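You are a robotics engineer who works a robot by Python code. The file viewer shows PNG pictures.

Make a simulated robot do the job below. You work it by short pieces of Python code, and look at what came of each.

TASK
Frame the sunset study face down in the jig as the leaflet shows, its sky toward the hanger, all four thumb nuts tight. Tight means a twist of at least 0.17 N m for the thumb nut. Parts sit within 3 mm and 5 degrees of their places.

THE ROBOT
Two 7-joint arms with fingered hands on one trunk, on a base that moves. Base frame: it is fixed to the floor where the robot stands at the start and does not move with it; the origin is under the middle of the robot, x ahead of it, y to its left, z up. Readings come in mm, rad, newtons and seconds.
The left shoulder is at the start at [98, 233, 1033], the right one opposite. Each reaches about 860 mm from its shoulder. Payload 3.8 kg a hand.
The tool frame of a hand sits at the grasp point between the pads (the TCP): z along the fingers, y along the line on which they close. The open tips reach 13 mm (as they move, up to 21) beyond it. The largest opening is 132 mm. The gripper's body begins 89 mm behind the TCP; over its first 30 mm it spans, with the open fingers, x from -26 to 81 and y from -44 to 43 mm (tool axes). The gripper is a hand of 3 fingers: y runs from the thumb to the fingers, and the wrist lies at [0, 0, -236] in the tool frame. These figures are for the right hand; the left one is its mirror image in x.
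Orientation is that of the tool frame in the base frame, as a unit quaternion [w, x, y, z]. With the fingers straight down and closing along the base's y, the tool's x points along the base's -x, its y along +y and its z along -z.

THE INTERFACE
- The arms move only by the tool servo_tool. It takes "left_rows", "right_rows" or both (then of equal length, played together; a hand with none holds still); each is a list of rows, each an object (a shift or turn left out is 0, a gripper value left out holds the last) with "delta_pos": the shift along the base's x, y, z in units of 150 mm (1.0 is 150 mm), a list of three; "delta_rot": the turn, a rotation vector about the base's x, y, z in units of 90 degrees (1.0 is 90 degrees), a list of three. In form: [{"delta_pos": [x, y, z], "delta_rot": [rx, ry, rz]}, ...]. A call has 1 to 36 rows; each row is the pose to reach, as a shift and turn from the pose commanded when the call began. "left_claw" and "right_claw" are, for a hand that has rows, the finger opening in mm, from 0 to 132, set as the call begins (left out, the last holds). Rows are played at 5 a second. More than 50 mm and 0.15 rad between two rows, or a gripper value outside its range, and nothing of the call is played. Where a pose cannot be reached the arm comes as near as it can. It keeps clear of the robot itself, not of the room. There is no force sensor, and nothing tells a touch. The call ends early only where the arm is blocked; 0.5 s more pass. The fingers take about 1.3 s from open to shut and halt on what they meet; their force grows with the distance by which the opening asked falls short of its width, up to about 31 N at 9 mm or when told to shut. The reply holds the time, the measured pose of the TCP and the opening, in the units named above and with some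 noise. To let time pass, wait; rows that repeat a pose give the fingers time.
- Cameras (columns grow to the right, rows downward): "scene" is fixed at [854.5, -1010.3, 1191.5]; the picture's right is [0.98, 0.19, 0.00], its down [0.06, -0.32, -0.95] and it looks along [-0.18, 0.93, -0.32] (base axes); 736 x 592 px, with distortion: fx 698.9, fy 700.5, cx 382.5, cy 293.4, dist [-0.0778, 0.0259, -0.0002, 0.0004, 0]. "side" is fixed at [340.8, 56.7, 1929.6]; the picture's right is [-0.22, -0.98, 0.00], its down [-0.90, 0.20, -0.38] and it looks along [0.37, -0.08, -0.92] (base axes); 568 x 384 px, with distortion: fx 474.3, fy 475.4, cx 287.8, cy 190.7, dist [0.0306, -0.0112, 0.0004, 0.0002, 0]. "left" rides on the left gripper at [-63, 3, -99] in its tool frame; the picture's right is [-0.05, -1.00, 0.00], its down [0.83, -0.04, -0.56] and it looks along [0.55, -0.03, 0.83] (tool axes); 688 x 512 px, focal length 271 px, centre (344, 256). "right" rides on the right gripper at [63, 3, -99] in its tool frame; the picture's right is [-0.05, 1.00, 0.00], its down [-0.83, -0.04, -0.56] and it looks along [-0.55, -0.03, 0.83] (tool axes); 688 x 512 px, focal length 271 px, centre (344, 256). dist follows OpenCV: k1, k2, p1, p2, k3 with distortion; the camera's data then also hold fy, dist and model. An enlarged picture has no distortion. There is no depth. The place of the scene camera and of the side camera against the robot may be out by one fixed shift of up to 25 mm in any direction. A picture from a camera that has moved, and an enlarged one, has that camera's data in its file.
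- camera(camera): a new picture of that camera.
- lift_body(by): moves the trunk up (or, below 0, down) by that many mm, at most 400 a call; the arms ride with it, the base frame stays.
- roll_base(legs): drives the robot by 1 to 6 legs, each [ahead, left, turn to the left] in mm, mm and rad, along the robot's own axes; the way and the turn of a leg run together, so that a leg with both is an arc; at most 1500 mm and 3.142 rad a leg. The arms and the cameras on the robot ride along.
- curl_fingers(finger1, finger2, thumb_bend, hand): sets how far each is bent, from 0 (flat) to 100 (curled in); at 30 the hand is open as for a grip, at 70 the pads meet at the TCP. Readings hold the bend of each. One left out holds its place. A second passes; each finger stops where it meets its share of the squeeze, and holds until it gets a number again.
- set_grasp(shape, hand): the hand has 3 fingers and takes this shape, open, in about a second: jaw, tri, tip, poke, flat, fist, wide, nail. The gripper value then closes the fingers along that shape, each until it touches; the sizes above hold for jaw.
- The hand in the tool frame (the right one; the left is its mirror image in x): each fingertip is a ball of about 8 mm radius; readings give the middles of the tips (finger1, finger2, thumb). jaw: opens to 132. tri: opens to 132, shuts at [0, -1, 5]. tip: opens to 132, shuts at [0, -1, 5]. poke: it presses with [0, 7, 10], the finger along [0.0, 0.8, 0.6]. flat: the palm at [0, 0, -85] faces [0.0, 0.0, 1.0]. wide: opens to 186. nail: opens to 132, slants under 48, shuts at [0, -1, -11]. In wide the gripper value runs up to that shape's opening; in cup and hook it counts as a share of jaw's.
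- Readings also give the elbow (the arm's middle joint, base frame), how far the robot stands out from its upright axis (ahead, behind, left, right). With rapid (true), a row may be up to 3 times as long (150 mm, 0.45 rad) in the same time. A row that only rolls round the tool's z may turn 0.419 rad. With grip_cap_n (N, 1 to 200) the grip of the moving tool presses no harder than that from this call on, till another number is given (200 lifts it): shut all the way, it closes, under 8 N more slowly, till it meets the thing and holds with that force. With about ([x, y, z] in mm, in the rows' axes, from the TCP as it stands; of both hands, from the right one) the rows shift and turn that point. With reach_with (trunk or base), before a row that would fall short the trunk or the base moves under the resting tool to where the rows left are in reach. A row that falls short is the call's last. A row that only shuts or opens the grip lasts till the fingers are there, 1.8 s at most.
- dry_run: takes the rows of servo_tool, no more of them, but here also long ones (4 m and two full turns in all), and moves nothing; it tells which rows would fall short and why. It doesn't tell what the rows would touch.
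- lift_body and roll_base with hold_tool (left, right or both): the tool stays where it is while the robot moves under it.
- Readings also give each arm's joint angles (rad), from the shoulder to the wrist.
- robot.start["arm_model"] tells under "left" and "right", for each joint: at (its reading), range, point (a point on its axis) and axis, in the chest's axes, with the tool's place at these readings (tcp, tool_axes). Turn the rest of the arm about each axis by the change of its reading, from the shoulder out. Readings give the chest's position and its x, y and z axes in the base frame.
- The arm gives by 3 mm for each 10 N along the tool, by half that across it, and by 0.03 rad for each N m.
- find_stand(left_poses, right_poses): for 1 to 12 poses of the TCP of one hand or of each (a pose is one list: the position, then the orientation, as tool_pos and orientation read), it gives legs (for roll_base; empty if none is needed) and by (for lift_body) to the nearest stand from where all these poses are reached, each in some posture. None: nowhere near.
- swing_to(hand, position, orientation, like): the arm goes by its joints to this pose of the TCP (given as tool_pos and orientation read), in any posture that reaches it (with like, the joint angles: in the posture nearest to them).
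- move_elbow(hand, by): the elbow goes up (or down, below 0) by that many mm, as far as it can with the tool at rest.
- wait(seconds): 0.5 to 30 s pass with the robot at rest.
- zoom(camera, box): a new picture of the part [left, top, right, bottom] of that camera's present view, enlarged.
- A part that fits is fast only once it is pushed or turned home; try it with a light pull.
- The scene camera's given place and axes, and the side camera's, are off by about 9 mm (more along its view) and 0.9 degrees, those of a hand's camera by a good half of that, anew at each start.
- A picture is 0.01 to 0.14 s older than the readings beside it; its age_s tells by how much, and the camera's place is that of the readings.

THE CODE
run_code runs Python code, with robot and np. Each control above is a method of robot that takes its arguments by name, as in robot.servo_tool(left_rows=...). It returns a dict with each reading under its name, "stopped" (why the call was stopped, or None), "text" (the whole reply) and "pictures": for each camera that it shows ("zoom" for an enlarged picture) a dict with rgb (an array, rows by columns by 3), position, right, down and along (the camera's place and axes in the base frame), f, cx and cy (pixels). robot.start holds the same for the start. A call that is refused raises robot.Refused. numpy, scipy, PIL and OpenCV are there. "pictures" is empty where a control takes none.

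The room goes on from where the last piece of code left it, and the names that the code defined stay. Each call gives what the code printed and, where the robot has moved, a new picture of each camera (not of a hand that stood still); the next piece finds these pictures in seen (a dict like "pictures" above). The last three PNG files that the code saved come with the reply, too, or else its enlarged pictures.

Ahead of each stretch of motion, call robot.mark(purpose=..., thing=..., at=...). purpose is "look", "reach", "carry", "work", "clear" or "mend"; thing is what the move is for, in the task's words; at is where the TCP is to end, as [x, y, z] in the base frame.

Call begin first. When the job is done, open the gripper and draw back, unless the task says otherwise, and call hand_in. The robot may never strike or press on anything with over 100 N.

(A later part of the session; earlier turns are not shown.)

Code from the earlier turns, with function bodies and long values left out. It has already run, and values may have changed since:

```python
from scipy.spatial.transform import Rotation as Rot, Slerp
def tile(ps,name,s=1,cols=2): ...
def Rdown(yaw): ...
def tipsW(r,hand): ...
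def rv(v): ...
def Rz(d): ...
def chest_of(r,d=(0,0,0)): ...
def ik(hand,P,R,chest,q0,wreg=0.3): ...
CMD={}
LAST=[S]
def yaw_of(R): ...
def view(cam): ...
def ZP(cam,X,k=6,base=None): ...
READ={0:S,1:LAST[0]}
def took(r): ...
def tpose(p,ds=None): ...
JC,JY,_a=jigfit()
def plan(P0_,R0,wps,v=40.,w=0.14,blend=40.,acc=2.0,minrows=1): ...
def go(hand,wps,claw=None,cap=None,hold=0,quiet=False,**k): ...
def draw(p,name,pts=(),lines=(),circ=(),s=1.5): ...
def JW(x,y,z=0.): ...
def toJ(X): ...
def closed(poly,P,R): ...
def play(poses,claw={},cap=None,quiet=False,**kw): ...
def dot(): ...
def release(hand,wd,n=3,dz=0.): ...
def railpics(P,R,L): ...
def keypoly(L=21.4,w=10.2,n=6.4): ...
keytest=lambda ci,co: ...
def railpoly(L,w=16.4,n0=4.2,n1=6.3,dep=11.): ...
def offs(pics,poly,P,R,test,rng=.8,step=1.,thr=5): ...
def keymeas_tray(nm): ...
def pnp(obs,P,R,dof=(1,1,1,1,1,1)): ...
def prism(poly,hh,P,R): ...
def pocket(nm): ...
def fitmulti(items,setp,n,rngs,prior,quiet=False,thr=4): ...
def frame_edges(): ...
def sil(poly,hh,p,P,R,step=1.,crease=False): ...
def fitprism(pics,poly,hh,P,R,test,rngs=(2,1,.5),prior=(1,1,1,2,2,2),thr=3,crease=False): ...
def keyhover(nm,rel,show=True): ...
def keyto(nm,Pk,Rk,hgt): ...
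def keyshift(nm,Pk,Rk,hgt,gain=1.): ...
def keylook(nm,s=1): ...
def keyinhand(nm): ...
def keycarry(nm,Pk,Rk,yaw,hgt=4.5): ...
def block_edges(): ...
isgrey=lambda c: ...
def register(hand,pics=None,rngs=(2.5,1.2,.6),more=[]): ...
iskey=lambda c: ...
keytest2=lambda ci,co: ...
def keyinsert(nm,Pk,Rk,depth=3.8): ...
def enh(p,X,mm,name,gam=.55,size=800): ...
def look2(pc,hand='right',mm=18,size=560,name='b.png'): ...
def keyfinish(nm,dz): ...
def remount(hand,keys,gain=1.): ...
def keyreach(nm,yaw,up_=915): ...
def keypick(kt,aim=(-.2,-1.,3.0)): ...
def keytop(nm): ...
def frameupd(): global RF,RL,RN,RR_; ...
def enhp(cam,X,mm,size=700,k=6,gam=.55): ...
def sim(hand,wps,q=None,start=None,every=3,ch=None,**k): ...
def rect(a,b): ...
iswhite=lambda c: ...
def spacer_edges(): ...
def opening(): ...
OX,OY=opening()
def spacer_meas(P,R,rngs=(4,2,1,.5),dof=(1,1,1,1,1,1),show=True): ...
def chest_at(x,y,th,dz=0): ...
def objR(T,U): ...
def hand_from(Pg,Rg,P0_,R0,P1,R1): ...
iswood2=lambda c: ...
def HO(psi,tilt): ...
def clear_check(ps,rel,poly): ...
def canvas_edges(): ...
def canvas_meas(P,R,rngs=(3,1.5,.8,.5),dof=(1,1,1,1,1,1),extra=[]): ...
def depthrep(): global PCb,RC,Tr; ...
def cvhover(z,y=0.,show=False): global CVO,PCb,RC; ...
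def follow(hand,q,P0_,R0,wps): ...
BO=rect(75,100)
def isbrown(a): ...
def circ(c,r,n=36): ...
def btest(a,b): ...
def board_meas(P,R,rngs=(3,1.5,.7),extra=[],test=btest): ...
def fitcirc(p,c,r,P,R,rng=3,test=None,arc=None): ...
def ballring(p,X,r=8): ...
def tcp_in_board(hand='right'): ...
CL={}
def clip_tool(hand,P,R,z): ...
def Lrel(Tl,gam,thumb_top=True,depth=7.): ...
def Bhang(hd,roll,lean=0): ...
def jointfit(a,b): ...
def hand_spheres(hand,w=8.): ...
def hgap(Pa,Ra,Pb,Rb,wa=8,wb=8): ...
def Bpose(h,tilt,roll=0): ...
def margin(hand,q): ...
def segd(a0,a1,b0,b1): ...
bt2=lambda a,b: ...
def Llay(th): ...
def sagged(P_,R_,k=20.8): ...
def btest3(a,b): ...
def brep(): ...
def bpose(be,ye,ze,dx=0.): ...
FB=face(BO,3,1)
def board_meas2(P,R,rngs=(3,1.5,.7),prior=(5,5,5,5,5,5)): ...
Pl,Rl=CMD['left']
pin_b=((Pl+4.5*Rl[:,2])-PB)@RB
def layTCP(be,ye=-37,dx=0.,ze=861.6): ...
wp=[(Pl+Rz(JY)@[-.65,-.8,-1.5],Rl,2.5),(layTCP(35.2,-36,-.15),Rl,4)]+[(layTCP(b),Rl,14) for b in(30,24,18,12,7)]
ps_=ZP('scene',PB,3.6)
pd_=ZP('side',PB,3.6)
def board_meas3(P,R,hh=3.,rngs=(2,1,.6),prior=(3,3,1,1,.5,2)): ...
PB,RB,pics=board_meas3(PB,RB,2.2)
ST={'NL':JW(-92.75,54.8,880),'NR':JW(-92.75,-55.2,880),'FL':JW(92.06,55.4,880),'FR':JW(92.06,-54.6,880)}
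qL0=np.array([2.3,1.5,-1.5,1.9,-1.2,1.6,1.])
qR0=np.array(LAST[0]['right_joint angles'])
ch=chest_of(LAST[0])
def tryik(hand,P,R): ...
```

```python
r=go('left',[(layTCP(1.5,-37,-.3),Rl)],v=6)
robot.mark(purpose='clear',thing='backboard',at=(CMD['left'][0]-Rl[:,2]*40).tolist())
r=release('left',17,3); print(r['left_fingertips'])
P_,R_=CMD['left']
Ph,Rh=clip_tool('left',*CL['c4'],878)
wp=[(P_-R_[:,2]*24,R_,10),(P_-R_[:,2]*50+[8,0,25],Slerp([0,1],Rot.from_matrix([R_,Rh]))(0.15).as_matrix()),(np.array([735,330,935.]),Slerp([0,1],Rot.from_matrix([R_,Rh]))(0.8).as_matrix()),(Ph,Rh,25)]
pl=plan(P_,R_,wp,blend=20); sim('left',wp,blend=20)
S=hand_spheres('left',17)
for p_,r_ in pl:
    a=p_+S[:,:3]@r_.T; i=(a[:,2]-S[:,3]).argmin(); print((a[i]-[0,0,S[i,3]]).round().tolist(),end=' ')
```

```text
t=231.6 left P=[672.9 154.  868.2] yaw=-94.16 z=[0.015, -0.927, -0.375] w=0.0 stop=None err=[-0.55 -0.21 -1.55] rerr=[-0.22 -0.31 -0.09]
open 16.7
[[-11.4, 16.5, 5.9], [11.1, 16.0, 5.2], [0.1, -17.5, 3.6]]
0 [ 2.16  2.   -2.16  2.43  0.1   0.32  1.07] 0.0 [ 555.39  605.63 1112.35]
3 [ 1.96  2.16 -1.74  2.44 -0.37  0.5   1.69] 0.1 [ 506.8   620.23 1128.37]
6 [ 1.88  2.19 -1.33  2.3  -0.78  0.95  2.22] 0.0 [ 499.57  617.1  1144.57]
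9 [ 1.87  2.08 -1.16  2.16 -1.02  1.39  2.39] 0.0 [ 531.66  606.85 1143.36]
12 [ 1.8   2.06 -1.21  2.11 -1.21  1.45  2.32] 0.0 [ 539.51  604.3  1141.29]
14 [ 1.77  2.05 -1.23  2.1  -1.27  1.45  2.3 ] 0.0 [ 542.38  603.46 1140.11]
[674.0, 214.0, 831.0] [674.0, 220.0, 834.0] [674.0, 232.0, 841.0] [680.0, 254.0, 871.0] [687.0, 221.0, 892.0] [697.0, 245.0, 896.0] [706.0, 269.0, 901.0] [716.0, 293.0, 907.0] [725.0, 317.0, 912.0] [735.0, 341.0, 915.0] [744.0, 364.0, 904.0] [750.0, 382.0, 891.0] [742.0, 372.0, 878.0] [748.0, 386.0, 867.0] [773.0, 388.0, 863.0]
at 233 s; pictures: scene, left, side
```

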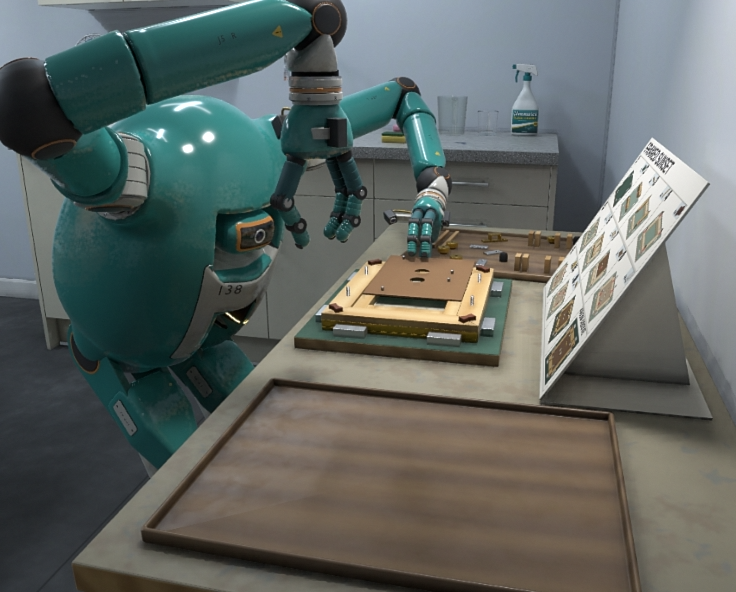

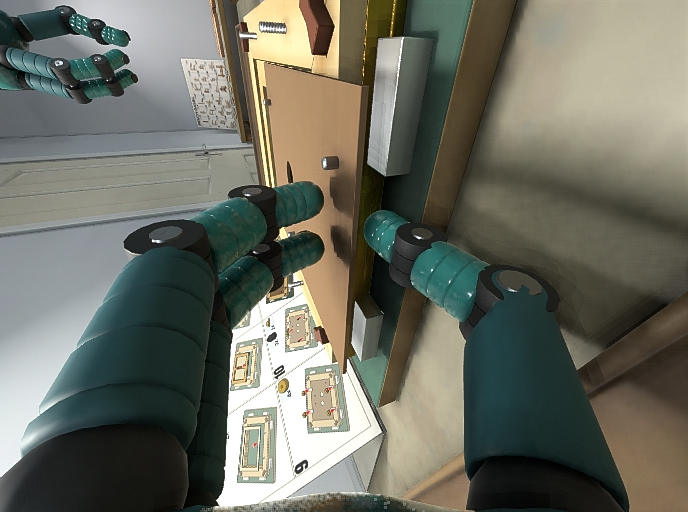

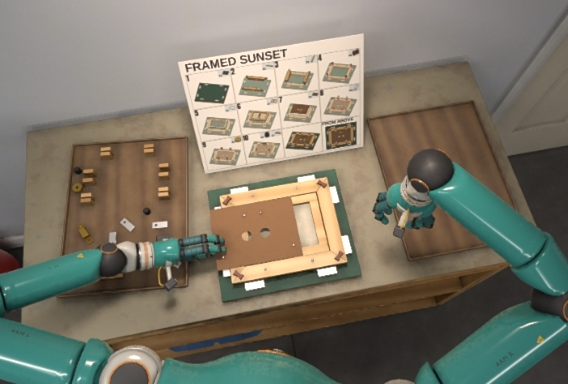

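```python
P_,R_=CMD['left']
wp[0]=(P_-R_[:,2]*22+[0,0,1.5],R_,9)
pl=plan(P_,R_,wp,blend=15)
RPU=Rz(JY)@rv(np.radians([-7,0,0]))@Rdown(90)
def pushTCP(y,z,x=0.): return JW(OX+x,OY+y,z)-RPU@[0,63,5.3]
wpr=[(pushTCP(165,945),RPU),(pushTCP(177,884),RPU,18)]
pr=plan(*CMD['right'],wpr,blend=40); sim('right',wpr,blend=40)
pr=[CMD['right']]*2+pr
N=max(len(pl),len(pr)); print(len(pl),len(pr),[hgap(*pl[min(i,len(pl)-1)],*pr[min(i,len(pr)-1)],17,110)[0] for i in range(N)])
robot.mark(purpose='reach',thing='backboard',at=pushTCP(170,874).tolist())
r=play({'left':pl,'right':pr},{'right':110})
print(r['right_fingertips'],[toJ(x)-[OX,OY,0] for x in tipsW(r,'right')])
PB,RB=bpose(1.27,-37,861.8)
PB,RB,pics=board_meas3(PB,RB,3,prior=(3,3,.3,.2,.1,2)); brep()
tile([draw(q,None,lines=[closed(BO,PB,RB)],s=1) for q in(ZP('scene',PB,3.6),ZP('side',PB,3.6))],'a.png')
```

```text
0 [ 2.3   1.38 -1.24  1.88  1.99 -1.81 -0.24] 0.0 [ 382.97 -398.28 1158.89]
3 [ 2.34  1.08 -1.26  1.86  1.97 -1.77 -0.15] 0.0 [ 461.54 -344.68 1166.53]
6 [ 2.4   0.73 -1.29  1.69  1.93 -1.75 -0.18] 0.0 [ 531.   -251.9  1169.15]
9 [ 2.45  0.38 -1.33  1.39  1.87 -1.74 -0.32] 0.0 [ 564.71 -143.79 1159.45]
12 [ 2.39  0.32 -1.38  1.4   1.81 -1.67 -0.3 ] 0.0 [ 573.28 -132.4  1134.06]
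13 [ 2.38  0.32 -1.38  1.4   1.81 -1.66 -0.3 ] 0.0 [ 573.9  -131.82 1131.8 ]
15 16 [np.float64(322.0), np.float64(326.3), np.float64(323.7), np.float64(304.3), np.float64(279.1), np.float64(257.5), np.float64(236.7), np.float64(216.9), np.float64(197.9), np.float64(177.7), np.float64(155.9), np.float64(140.5), np.float64(147.1), np.float64(155.9), np.float64(156.8), np.float64(155.7)]
t=236.6 left P=[761.8 403.  877.1] yaw=-95.96 z=[0.002, -0.004, -1.0] w=16.8 stop=None err=[-0.7   0.27 -0.9 ] rerr=[-0.23 -0.1  -0.12]
t=236.6 right P=[692.  111.7 896.5] yaw=88.51 z=[-0.004, -0.12, -0.993] w=109.8 stop=None err=[-2.45 -1.   -0.44] rerr=[0.12 0.02 0.06]
[[12.2, 62.3, 5.6], [-12.1, 63.3, 4.8], [-0.5, -64.2, 4.6]] [array([-14.69, 175.22, 883.48]), array([  9.61, 176.33, 884.15]), array([ -1.86,  49.76, 899.62])]
fit scene:47/0.05 scene:70/0.08 scene:119/0.08 scene:113/0.05 side:237/0.41 side:238/0.13 side:58/0.14 side:54/0.17 x [ 0.45 -0.09 -0.32 -0.01 -0.09 -0.17]
tilt 1.26 x-axis [-0.1   0.05] y-axis dx 0.1
[[ 75.28 -37.2  861.56]
 [ 75.63 162.75 865.97]
 [-74.37 163.01 865.84]
 [-74.72 -36.94 861.43]]
a.png cell 736 589
at 237 s; pictures: scene, right, left, side, a.png
```

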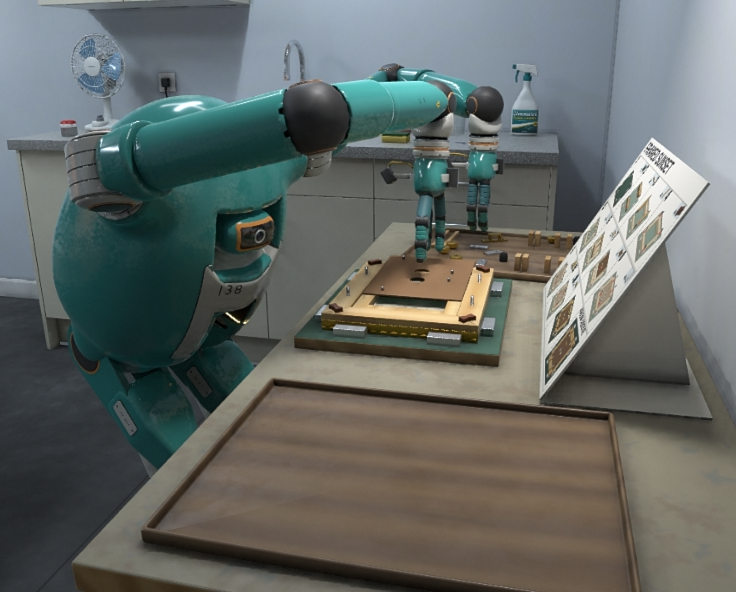

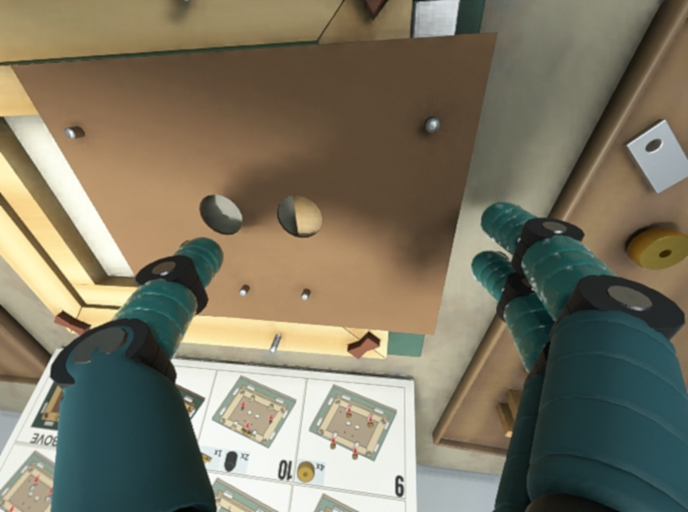

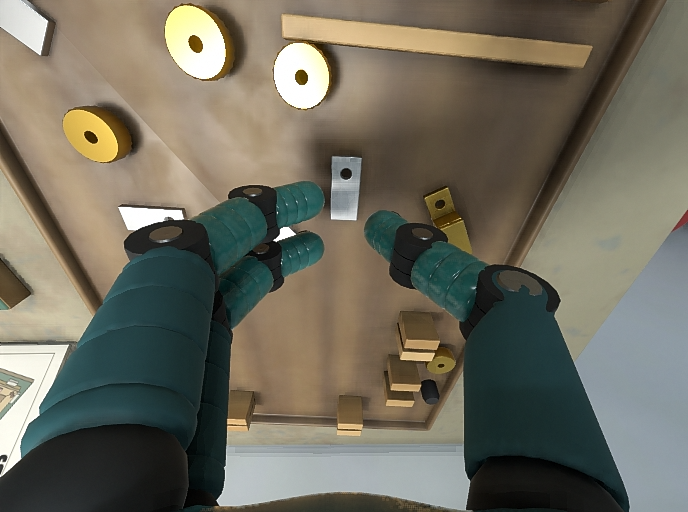

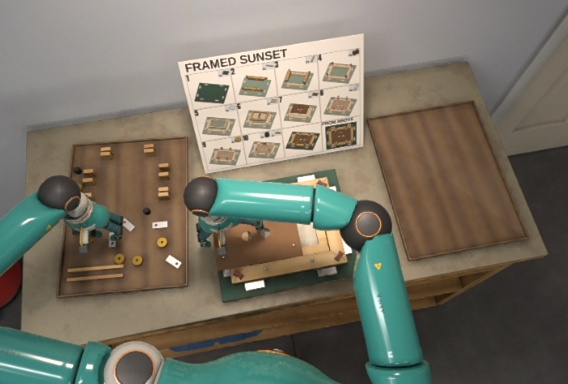

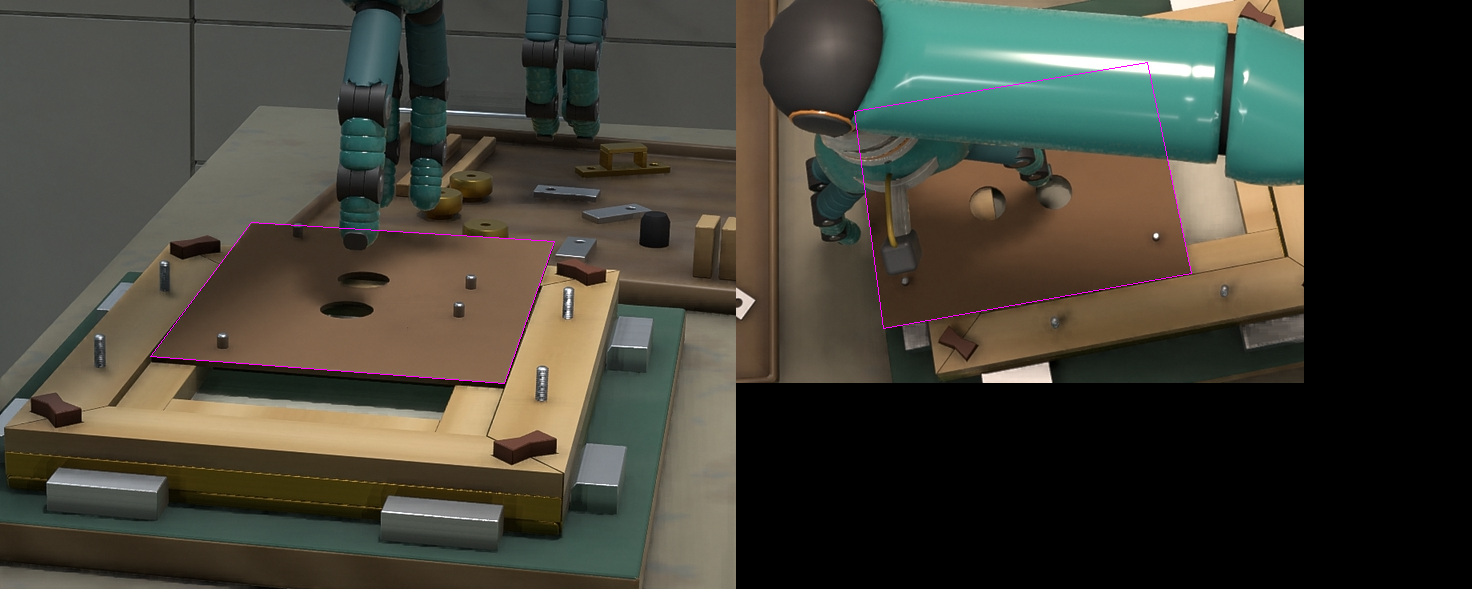

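```python
robot.mark(purpose='work',thing='backboard',at=pushTCP(105.8,874.2,1.8).tolist())
wp=[(pushTCP(175,874.2,1.8),RPU,6),(pushTCP(120,874.2,1.8),RPU,9),(pushTCP(105.8,874.2,1.8),RPU,4)]
r=go('right',wp,blend=4)
print([toJ(x)-[OX,OY,0] for x in tipsW(r,'right')])
PB,RB=bpose(0,-100,861.8)
PB,RB,pics=board_meas3(PB,RB,3,prior=(3,3,1,1,.5,2)); brep()
tile([draw(q,None,lines=[closed(BO,PB,RB)],s=1) for q in(ZP('scene',PB,3.6),ZP('side',PB,3.6))],'a.png')
```

```text
t=239.9 right P=[693.3  39.9 886.8] yaw=88.51 z=[-0.004, -0.12, -0.993] w=109.4 stop=None err=[-1.02 -1.58 -0.34] rerr=[0.12 0.02 0.06]
[array([-10.95, 103.77, 873.65]), array([ 12.85, 104.59, 874.45]), array([  0.89, -23.08, 890.76])]
fit scene:22/0.08 scene:23/0.07 scene:79/0.22 scene:77/0.24 side:206/0.06 side:163/0.06 side:24/0.16 side:16/0.70 x [ 0.46  1.14 -2.44 -1.5  -0.14 -0.34]
tilt -0.85 x-axis [-0.19  0.1 ] y-axis dx 0.19
[[ 75.1  -99.13 860.99]
 [ 75.77 100.85 858.01]
 [-74.23 101.35 857.74]
 [-74.9  -98.63 860.72]]
a.png cell 736 589
at 240 s; pictures: scene, right, side, a.png
```

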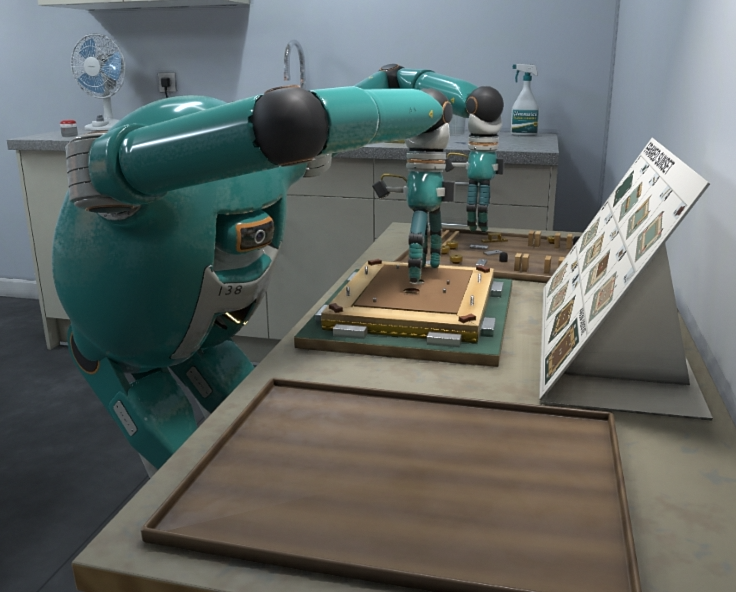

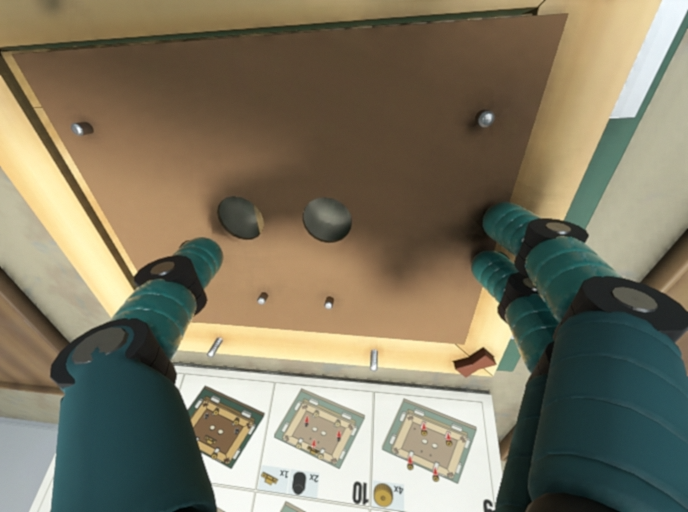

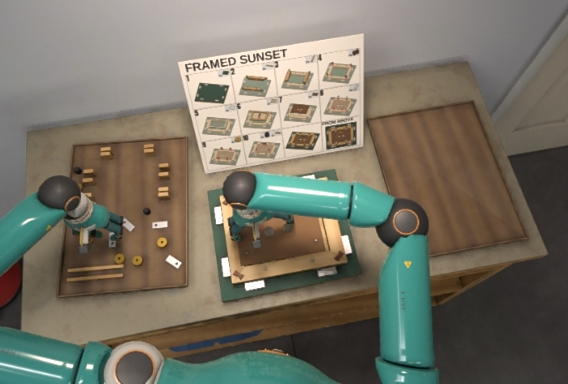

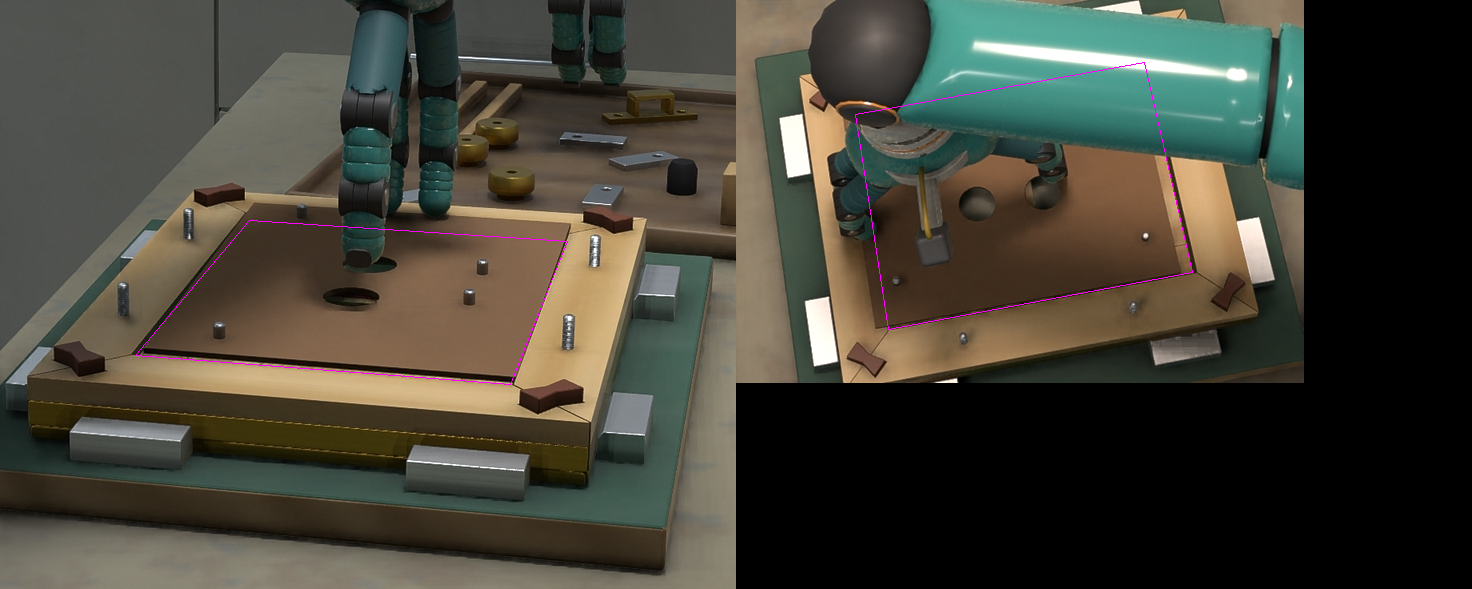

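```python
PB,RB=bpose(0.92,-88.5,861.8)
PB,RB,pics=board_meas3(PB,RB,3,rngs=(3,1.5,.7),prior=(3,3,.2,.1,.1,2)); brep()
X=JW(OX,108,870)
tile([draw(q,None,lines=[closed(BO,PB,RB)],s=1) for q in(enhp('scene',X+[8,0,0],25,600,14,.6),enhp('side',X+[-12,0,0],30,600,8,.8),enhp('right',X,35,600,3,.8),enhp('scene',JW(-70,-90,865),30,600,12,.6))],'a.png')
```

```text
fit scene:45/0.02 scene:50/0.02 scene:57/0.04 scene:47/0.02 side:254/0.05 side:209/0.07 side:63/0.16 side:37/0.14 x [-0.63 -2.38 -0.39  0.01  0.15  0.31]
tilt 0.92 x-axis [ 0.18 -0.08] y-axis dx -0.18
[[ 74.74 -90.66 861.29]
 [ 74.12 109.31 864.52]
 [-75.88 108.85 864.74]
 [-75.26 -91.13 861.51]]
a.png cell 600 600
at 240 s; pictures: a.png
```

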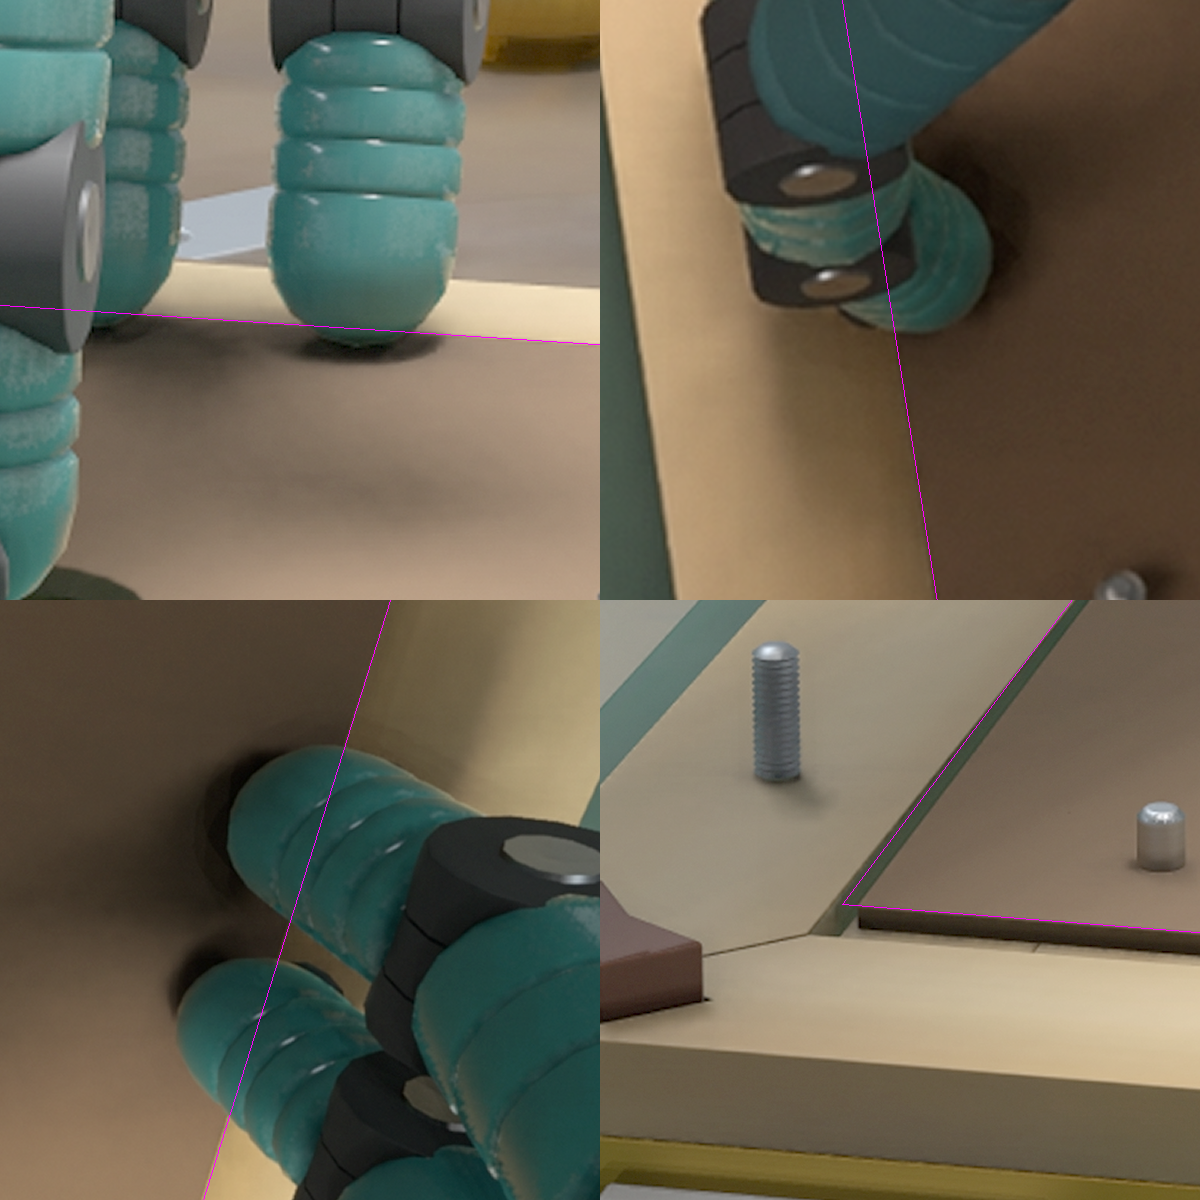

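```python
robot.mark(purpose='work',thing='backboard',at=pushTCP(96.3,873.8,1.8).tolist())
r=go('right',[(pushTCP(96.3,873.8,1.8),RPU,4)])
print([toJ(x)-[OX,OY,0] for x in tipsW(r,'right')])
tile([ZP('scene',JW(0,0,865),3.6),enhp('side',JW(-60,100,865),40,580,8,.8),enhp('scene',JW(-70,-90,865),30,580,12,.6),enhp('scene',JW(70,100,865),30,580,12,.6)],'a.png')
```

```text
t=241.4 right P=[694.3  32.2 886.9] yaw=88.50 z=[-0.002, -0.116, -0.993] w=110.5 stop=None err=[0.23 0.22 0.16] rerr=[ 0.35 -0.1   0.06]
[array([-10.42,  96.82, 873.69]), array([ 14.08,  96.97, 874.82]), array([  2.09, -30.77, 890.6 ])]
a.png cell 736 589
at 241 s; pictures: scene, right, side, a.png
```

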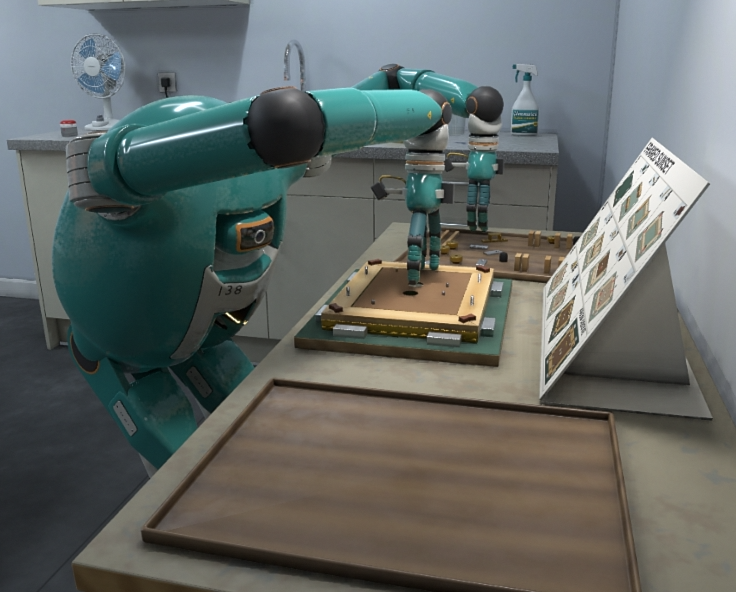

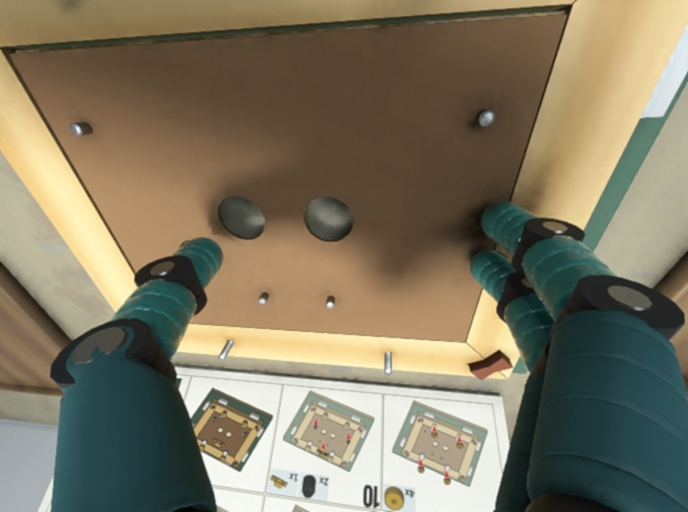

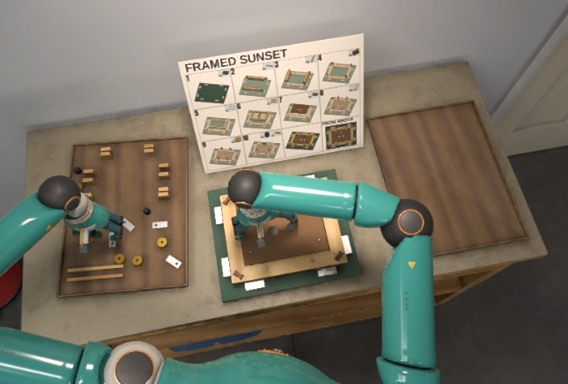

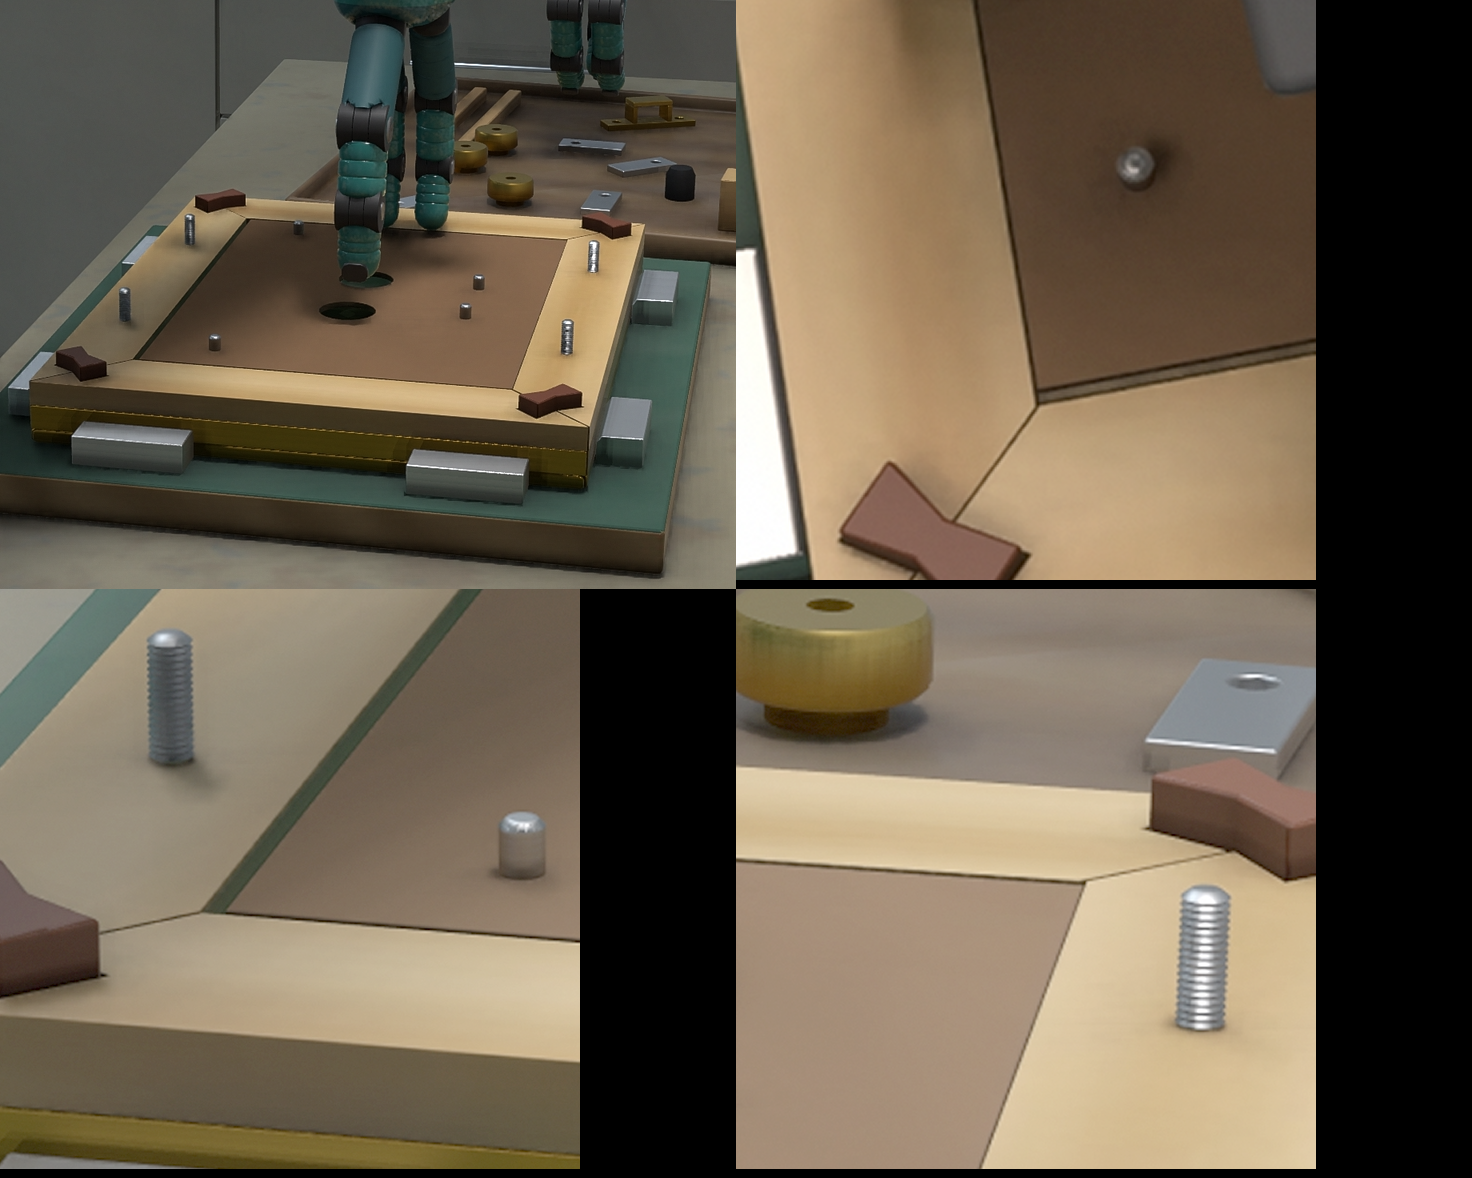

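```python
print([(k,v.get('right_shape'),v.get('right_grip_width'),v.get('right_fingertips')) for k,v in READ.items() if v.get('right_shape')=='nail' or v.get('left_shape')=='nail'][:6])
ims=[]
for k,X in ST.items(): ims+=[enhp('scene',X-[0,0,7],14,400,20,.7),enhp('side',X-[0,0,7],14,400,12,.8)]
def studlines(X): return [closed(circ((0,0),2.5,24),X-[0,0,15.15],np.eye(3)),closed(circ((0,0),2.5,24),X-[0,0,1.2],np.eye(3))]
tile([draw(p,None,lines=studlines(list(ST.values())[i//2]),s=1) for i,p in enumerate(ims)],'a.png',cols=4)
```

```text
[]
a.png cell 400 400
at 241 s; pictures: a.png
```

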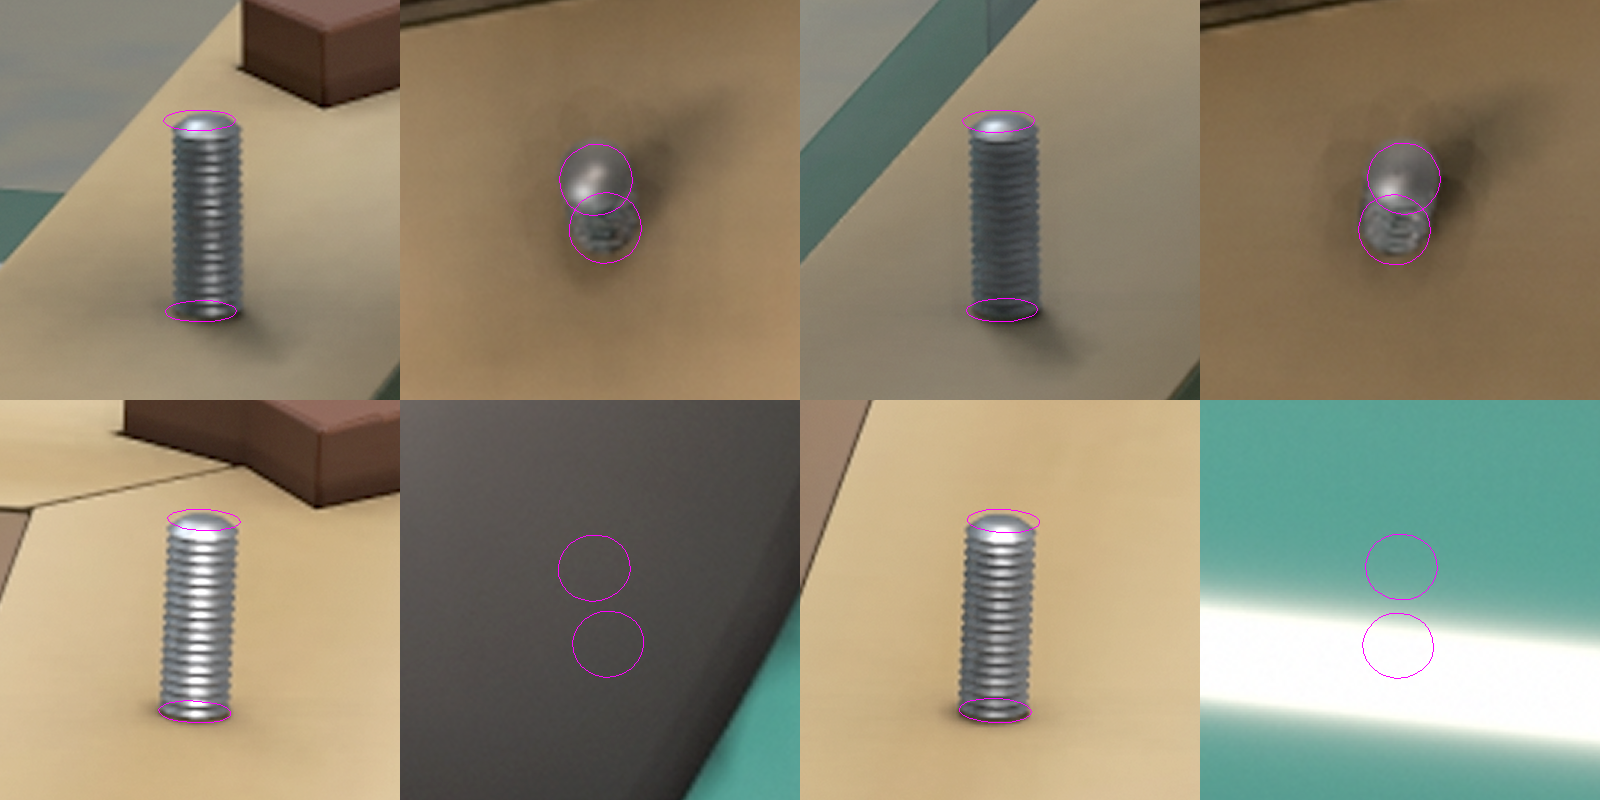

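```python
for k in ST: ST[k]=ST[k]+[0.45 if k[0]=='N' else -0.12,0,-0.8]
P_,R_=CMD['right']
robot.mark(purpose='clear',thing='backboard',at=(P_+[0,8,22]).tolist())
go('right',[(P_+[0,8,22],R_)],v=14,quiet=True)
robot.mark(purpose='reach',thing='clip',at=clip_tool('right',*CL['c1'],835)[0].tolist())
for hd in('left','right'):
    r=took(robot.set_grasp(shape='nail',hand=hd)); print(r[hd+'_grip_width'],r[hd+'_fingertips'],r[hd+'_bend'])
Ph,Rh=clip_tool('right',*CL['c1'],868)
wpr=[(Ph+[5,-50,40],Slerp([0,1],Rot.from_matrix([R_,Rh]))(0.75).as_matrix()),(Ph,Rh,22)]
pr=plan(*CMD['right'],wpr,blend=35)
pl=plan(*CMD['left'],[clip_tool('left',*CL['c4'],864)],minrows=len(pr))
print([hgap(*a,*b,60,60)[0] for a,b in zip(pl,pr)])
r=play({'left':pl,'right':pr},{'left':26,'right':26})
for hd in('left','right'): print(r[hd+'_grip_width'],r[hd+'_fingertips'],r[hd+'_bend'])
tile([enhp('scene',CMD['right'][0]+[0,0,10],55,700,8,.7),enhp('scene',CMD['left'][0]+[0,0,10],55,700,8,.7)],'a.png')
```

```text
131.8 [[-12.4, 71.0, 5.4], [12.0, 71.9, 5.7], [0.6, -74.7, 4.7]] [31.0, 31.0, 31.0]
131.0 [[12.1, 74.2, 5.8], [-11.7, 73.9, 5.3], [0.0, -75.2, 4.5]] [30.0, 30.0, 31.0]
[np.float64(221.7), np.float64(196.9), np.float64(166.0), np.float64(138.2), np.float64(114.0), np.float64(96.1), np.float64(87.5), np.float64(83.8), np.float64(77.4), np.float64(74.7)]
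t=247.0 left P=[760.6 402.  863.7] yaw=-95.96 z=[-0.0, -0.002, -1.0] w=26.3 stop=None err=[-1.9  -0.73 -0.3 ] rerr=[-0.11  0.01 -0.12]
t=247.0 right P=[673.9 264.5 867.1] yaw=134.92 z=[0.003, -0.001, -1.0] w=26.1 stop=None err=[-2.34 -0.37 -0.9 ] rerr=[-0.06 -0.15  0.1 ]
26.3 [[-12.0, 20.0, -11.5], [11.7, 20.1, -11.3], [-0.5, -21.9, -11.6]] [68.0, 68.0, 51.0]
26.1 [[11.7, 20.1, -11.6], [-12.2, 20.8, -11.4], [-0.3, -22.3, -12.9]] [68.0, 68.0, 51.0]
a.png cell 700 700
at 247 s; pictures: scene, right, left, side, a.png
```

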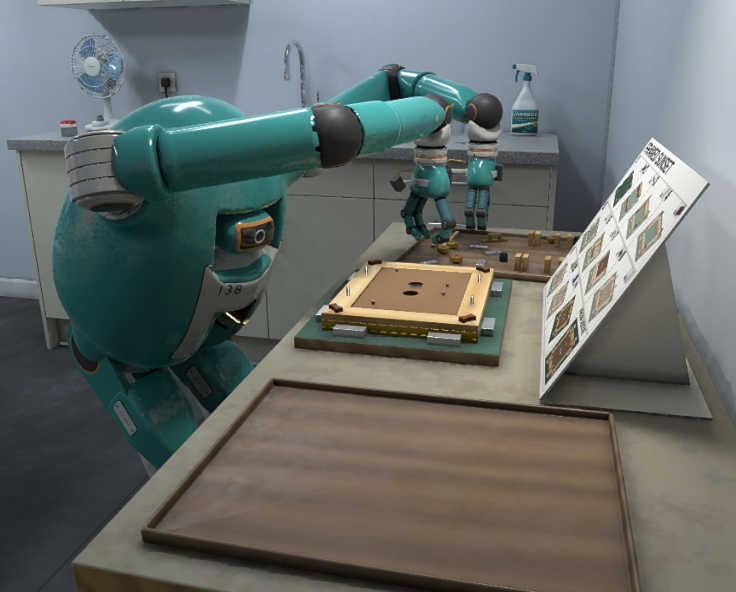

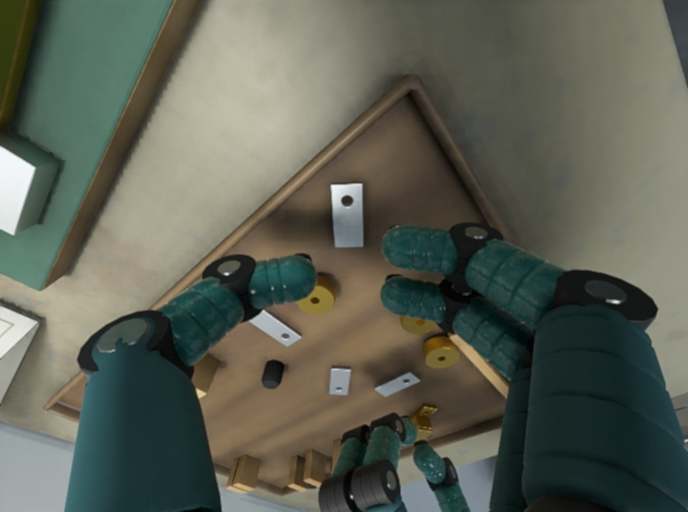

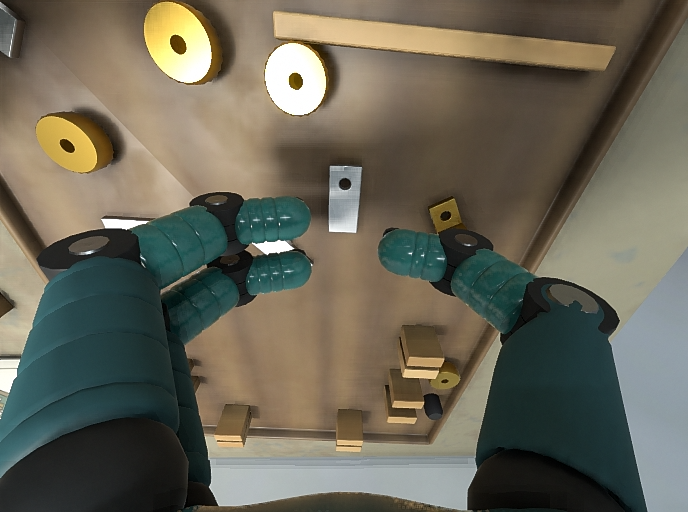

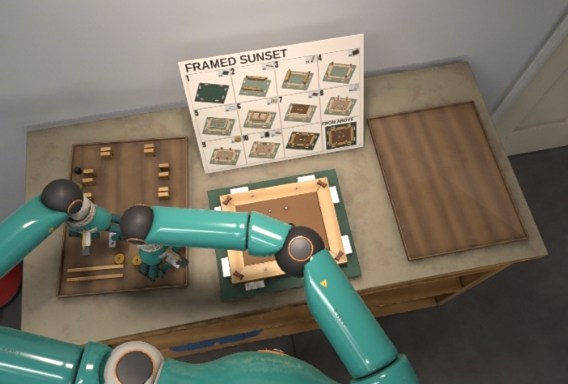

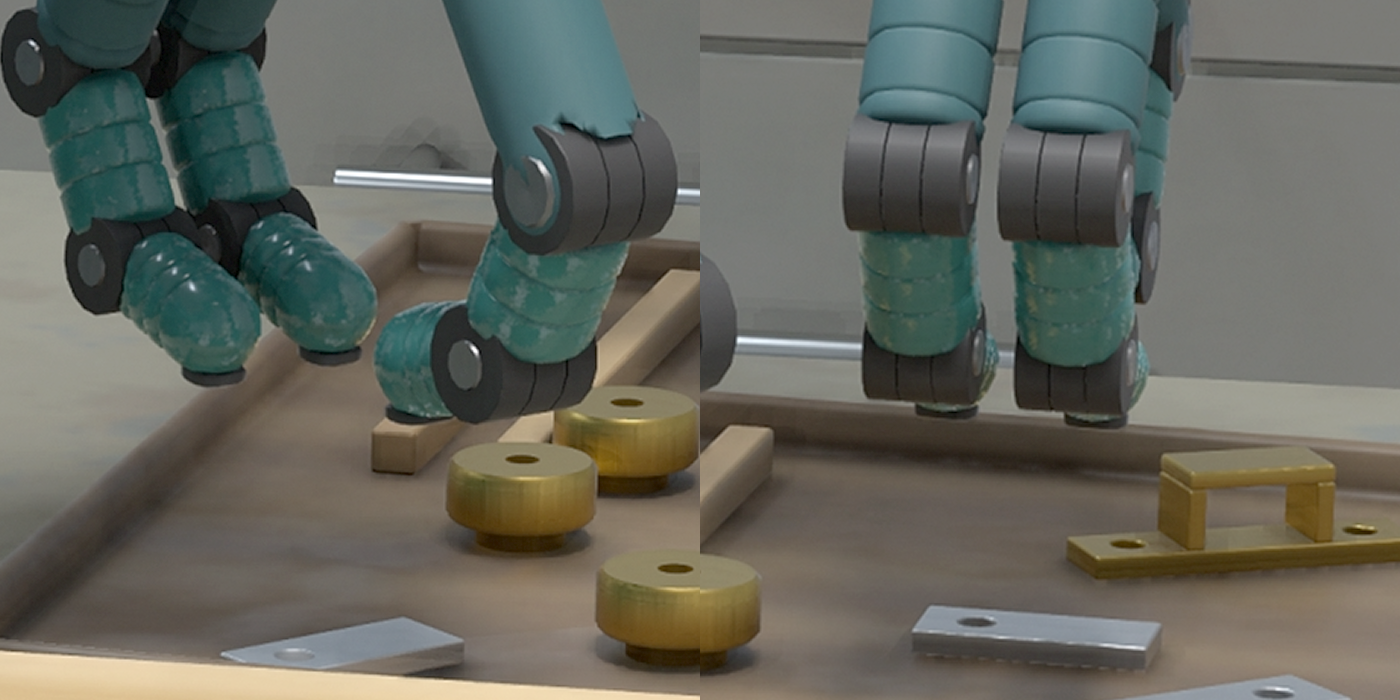

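```python
pr_=view('right'); Pq,Rq=tpose(pr_)
a1=enhp('scene',Pq+Rq@[0,10,-8],28,700,14,.6); a2=enhp('right',Pq+Rq@[0,0,-8],28,700,2.5,.6)
Xr=np.array([700,232,834.]); a3=enhp('scene',np.array([745,225,832.]),30,700,12,.6); a4=enhp('right',np.array([640,255,832.]),40,700,2.5,.7)
G=[Pq+np.array([[x,y,z],[x,y2,z]])@Rq.T for x in(12,) for z in(-4,-2,0) for y,y2 in((12,28),)]+[Pq+np.array([[12,y,-6],[12,y,1]])@Rq.T for y in(12,16,20)]
tile([draw(a1,None,lines=G,s=1),draw(a2,None,lines=G,s=1),a3,a4],'a.png')
```

```text
a.png cell 700 700
at 247 s; pictures: a.png
```

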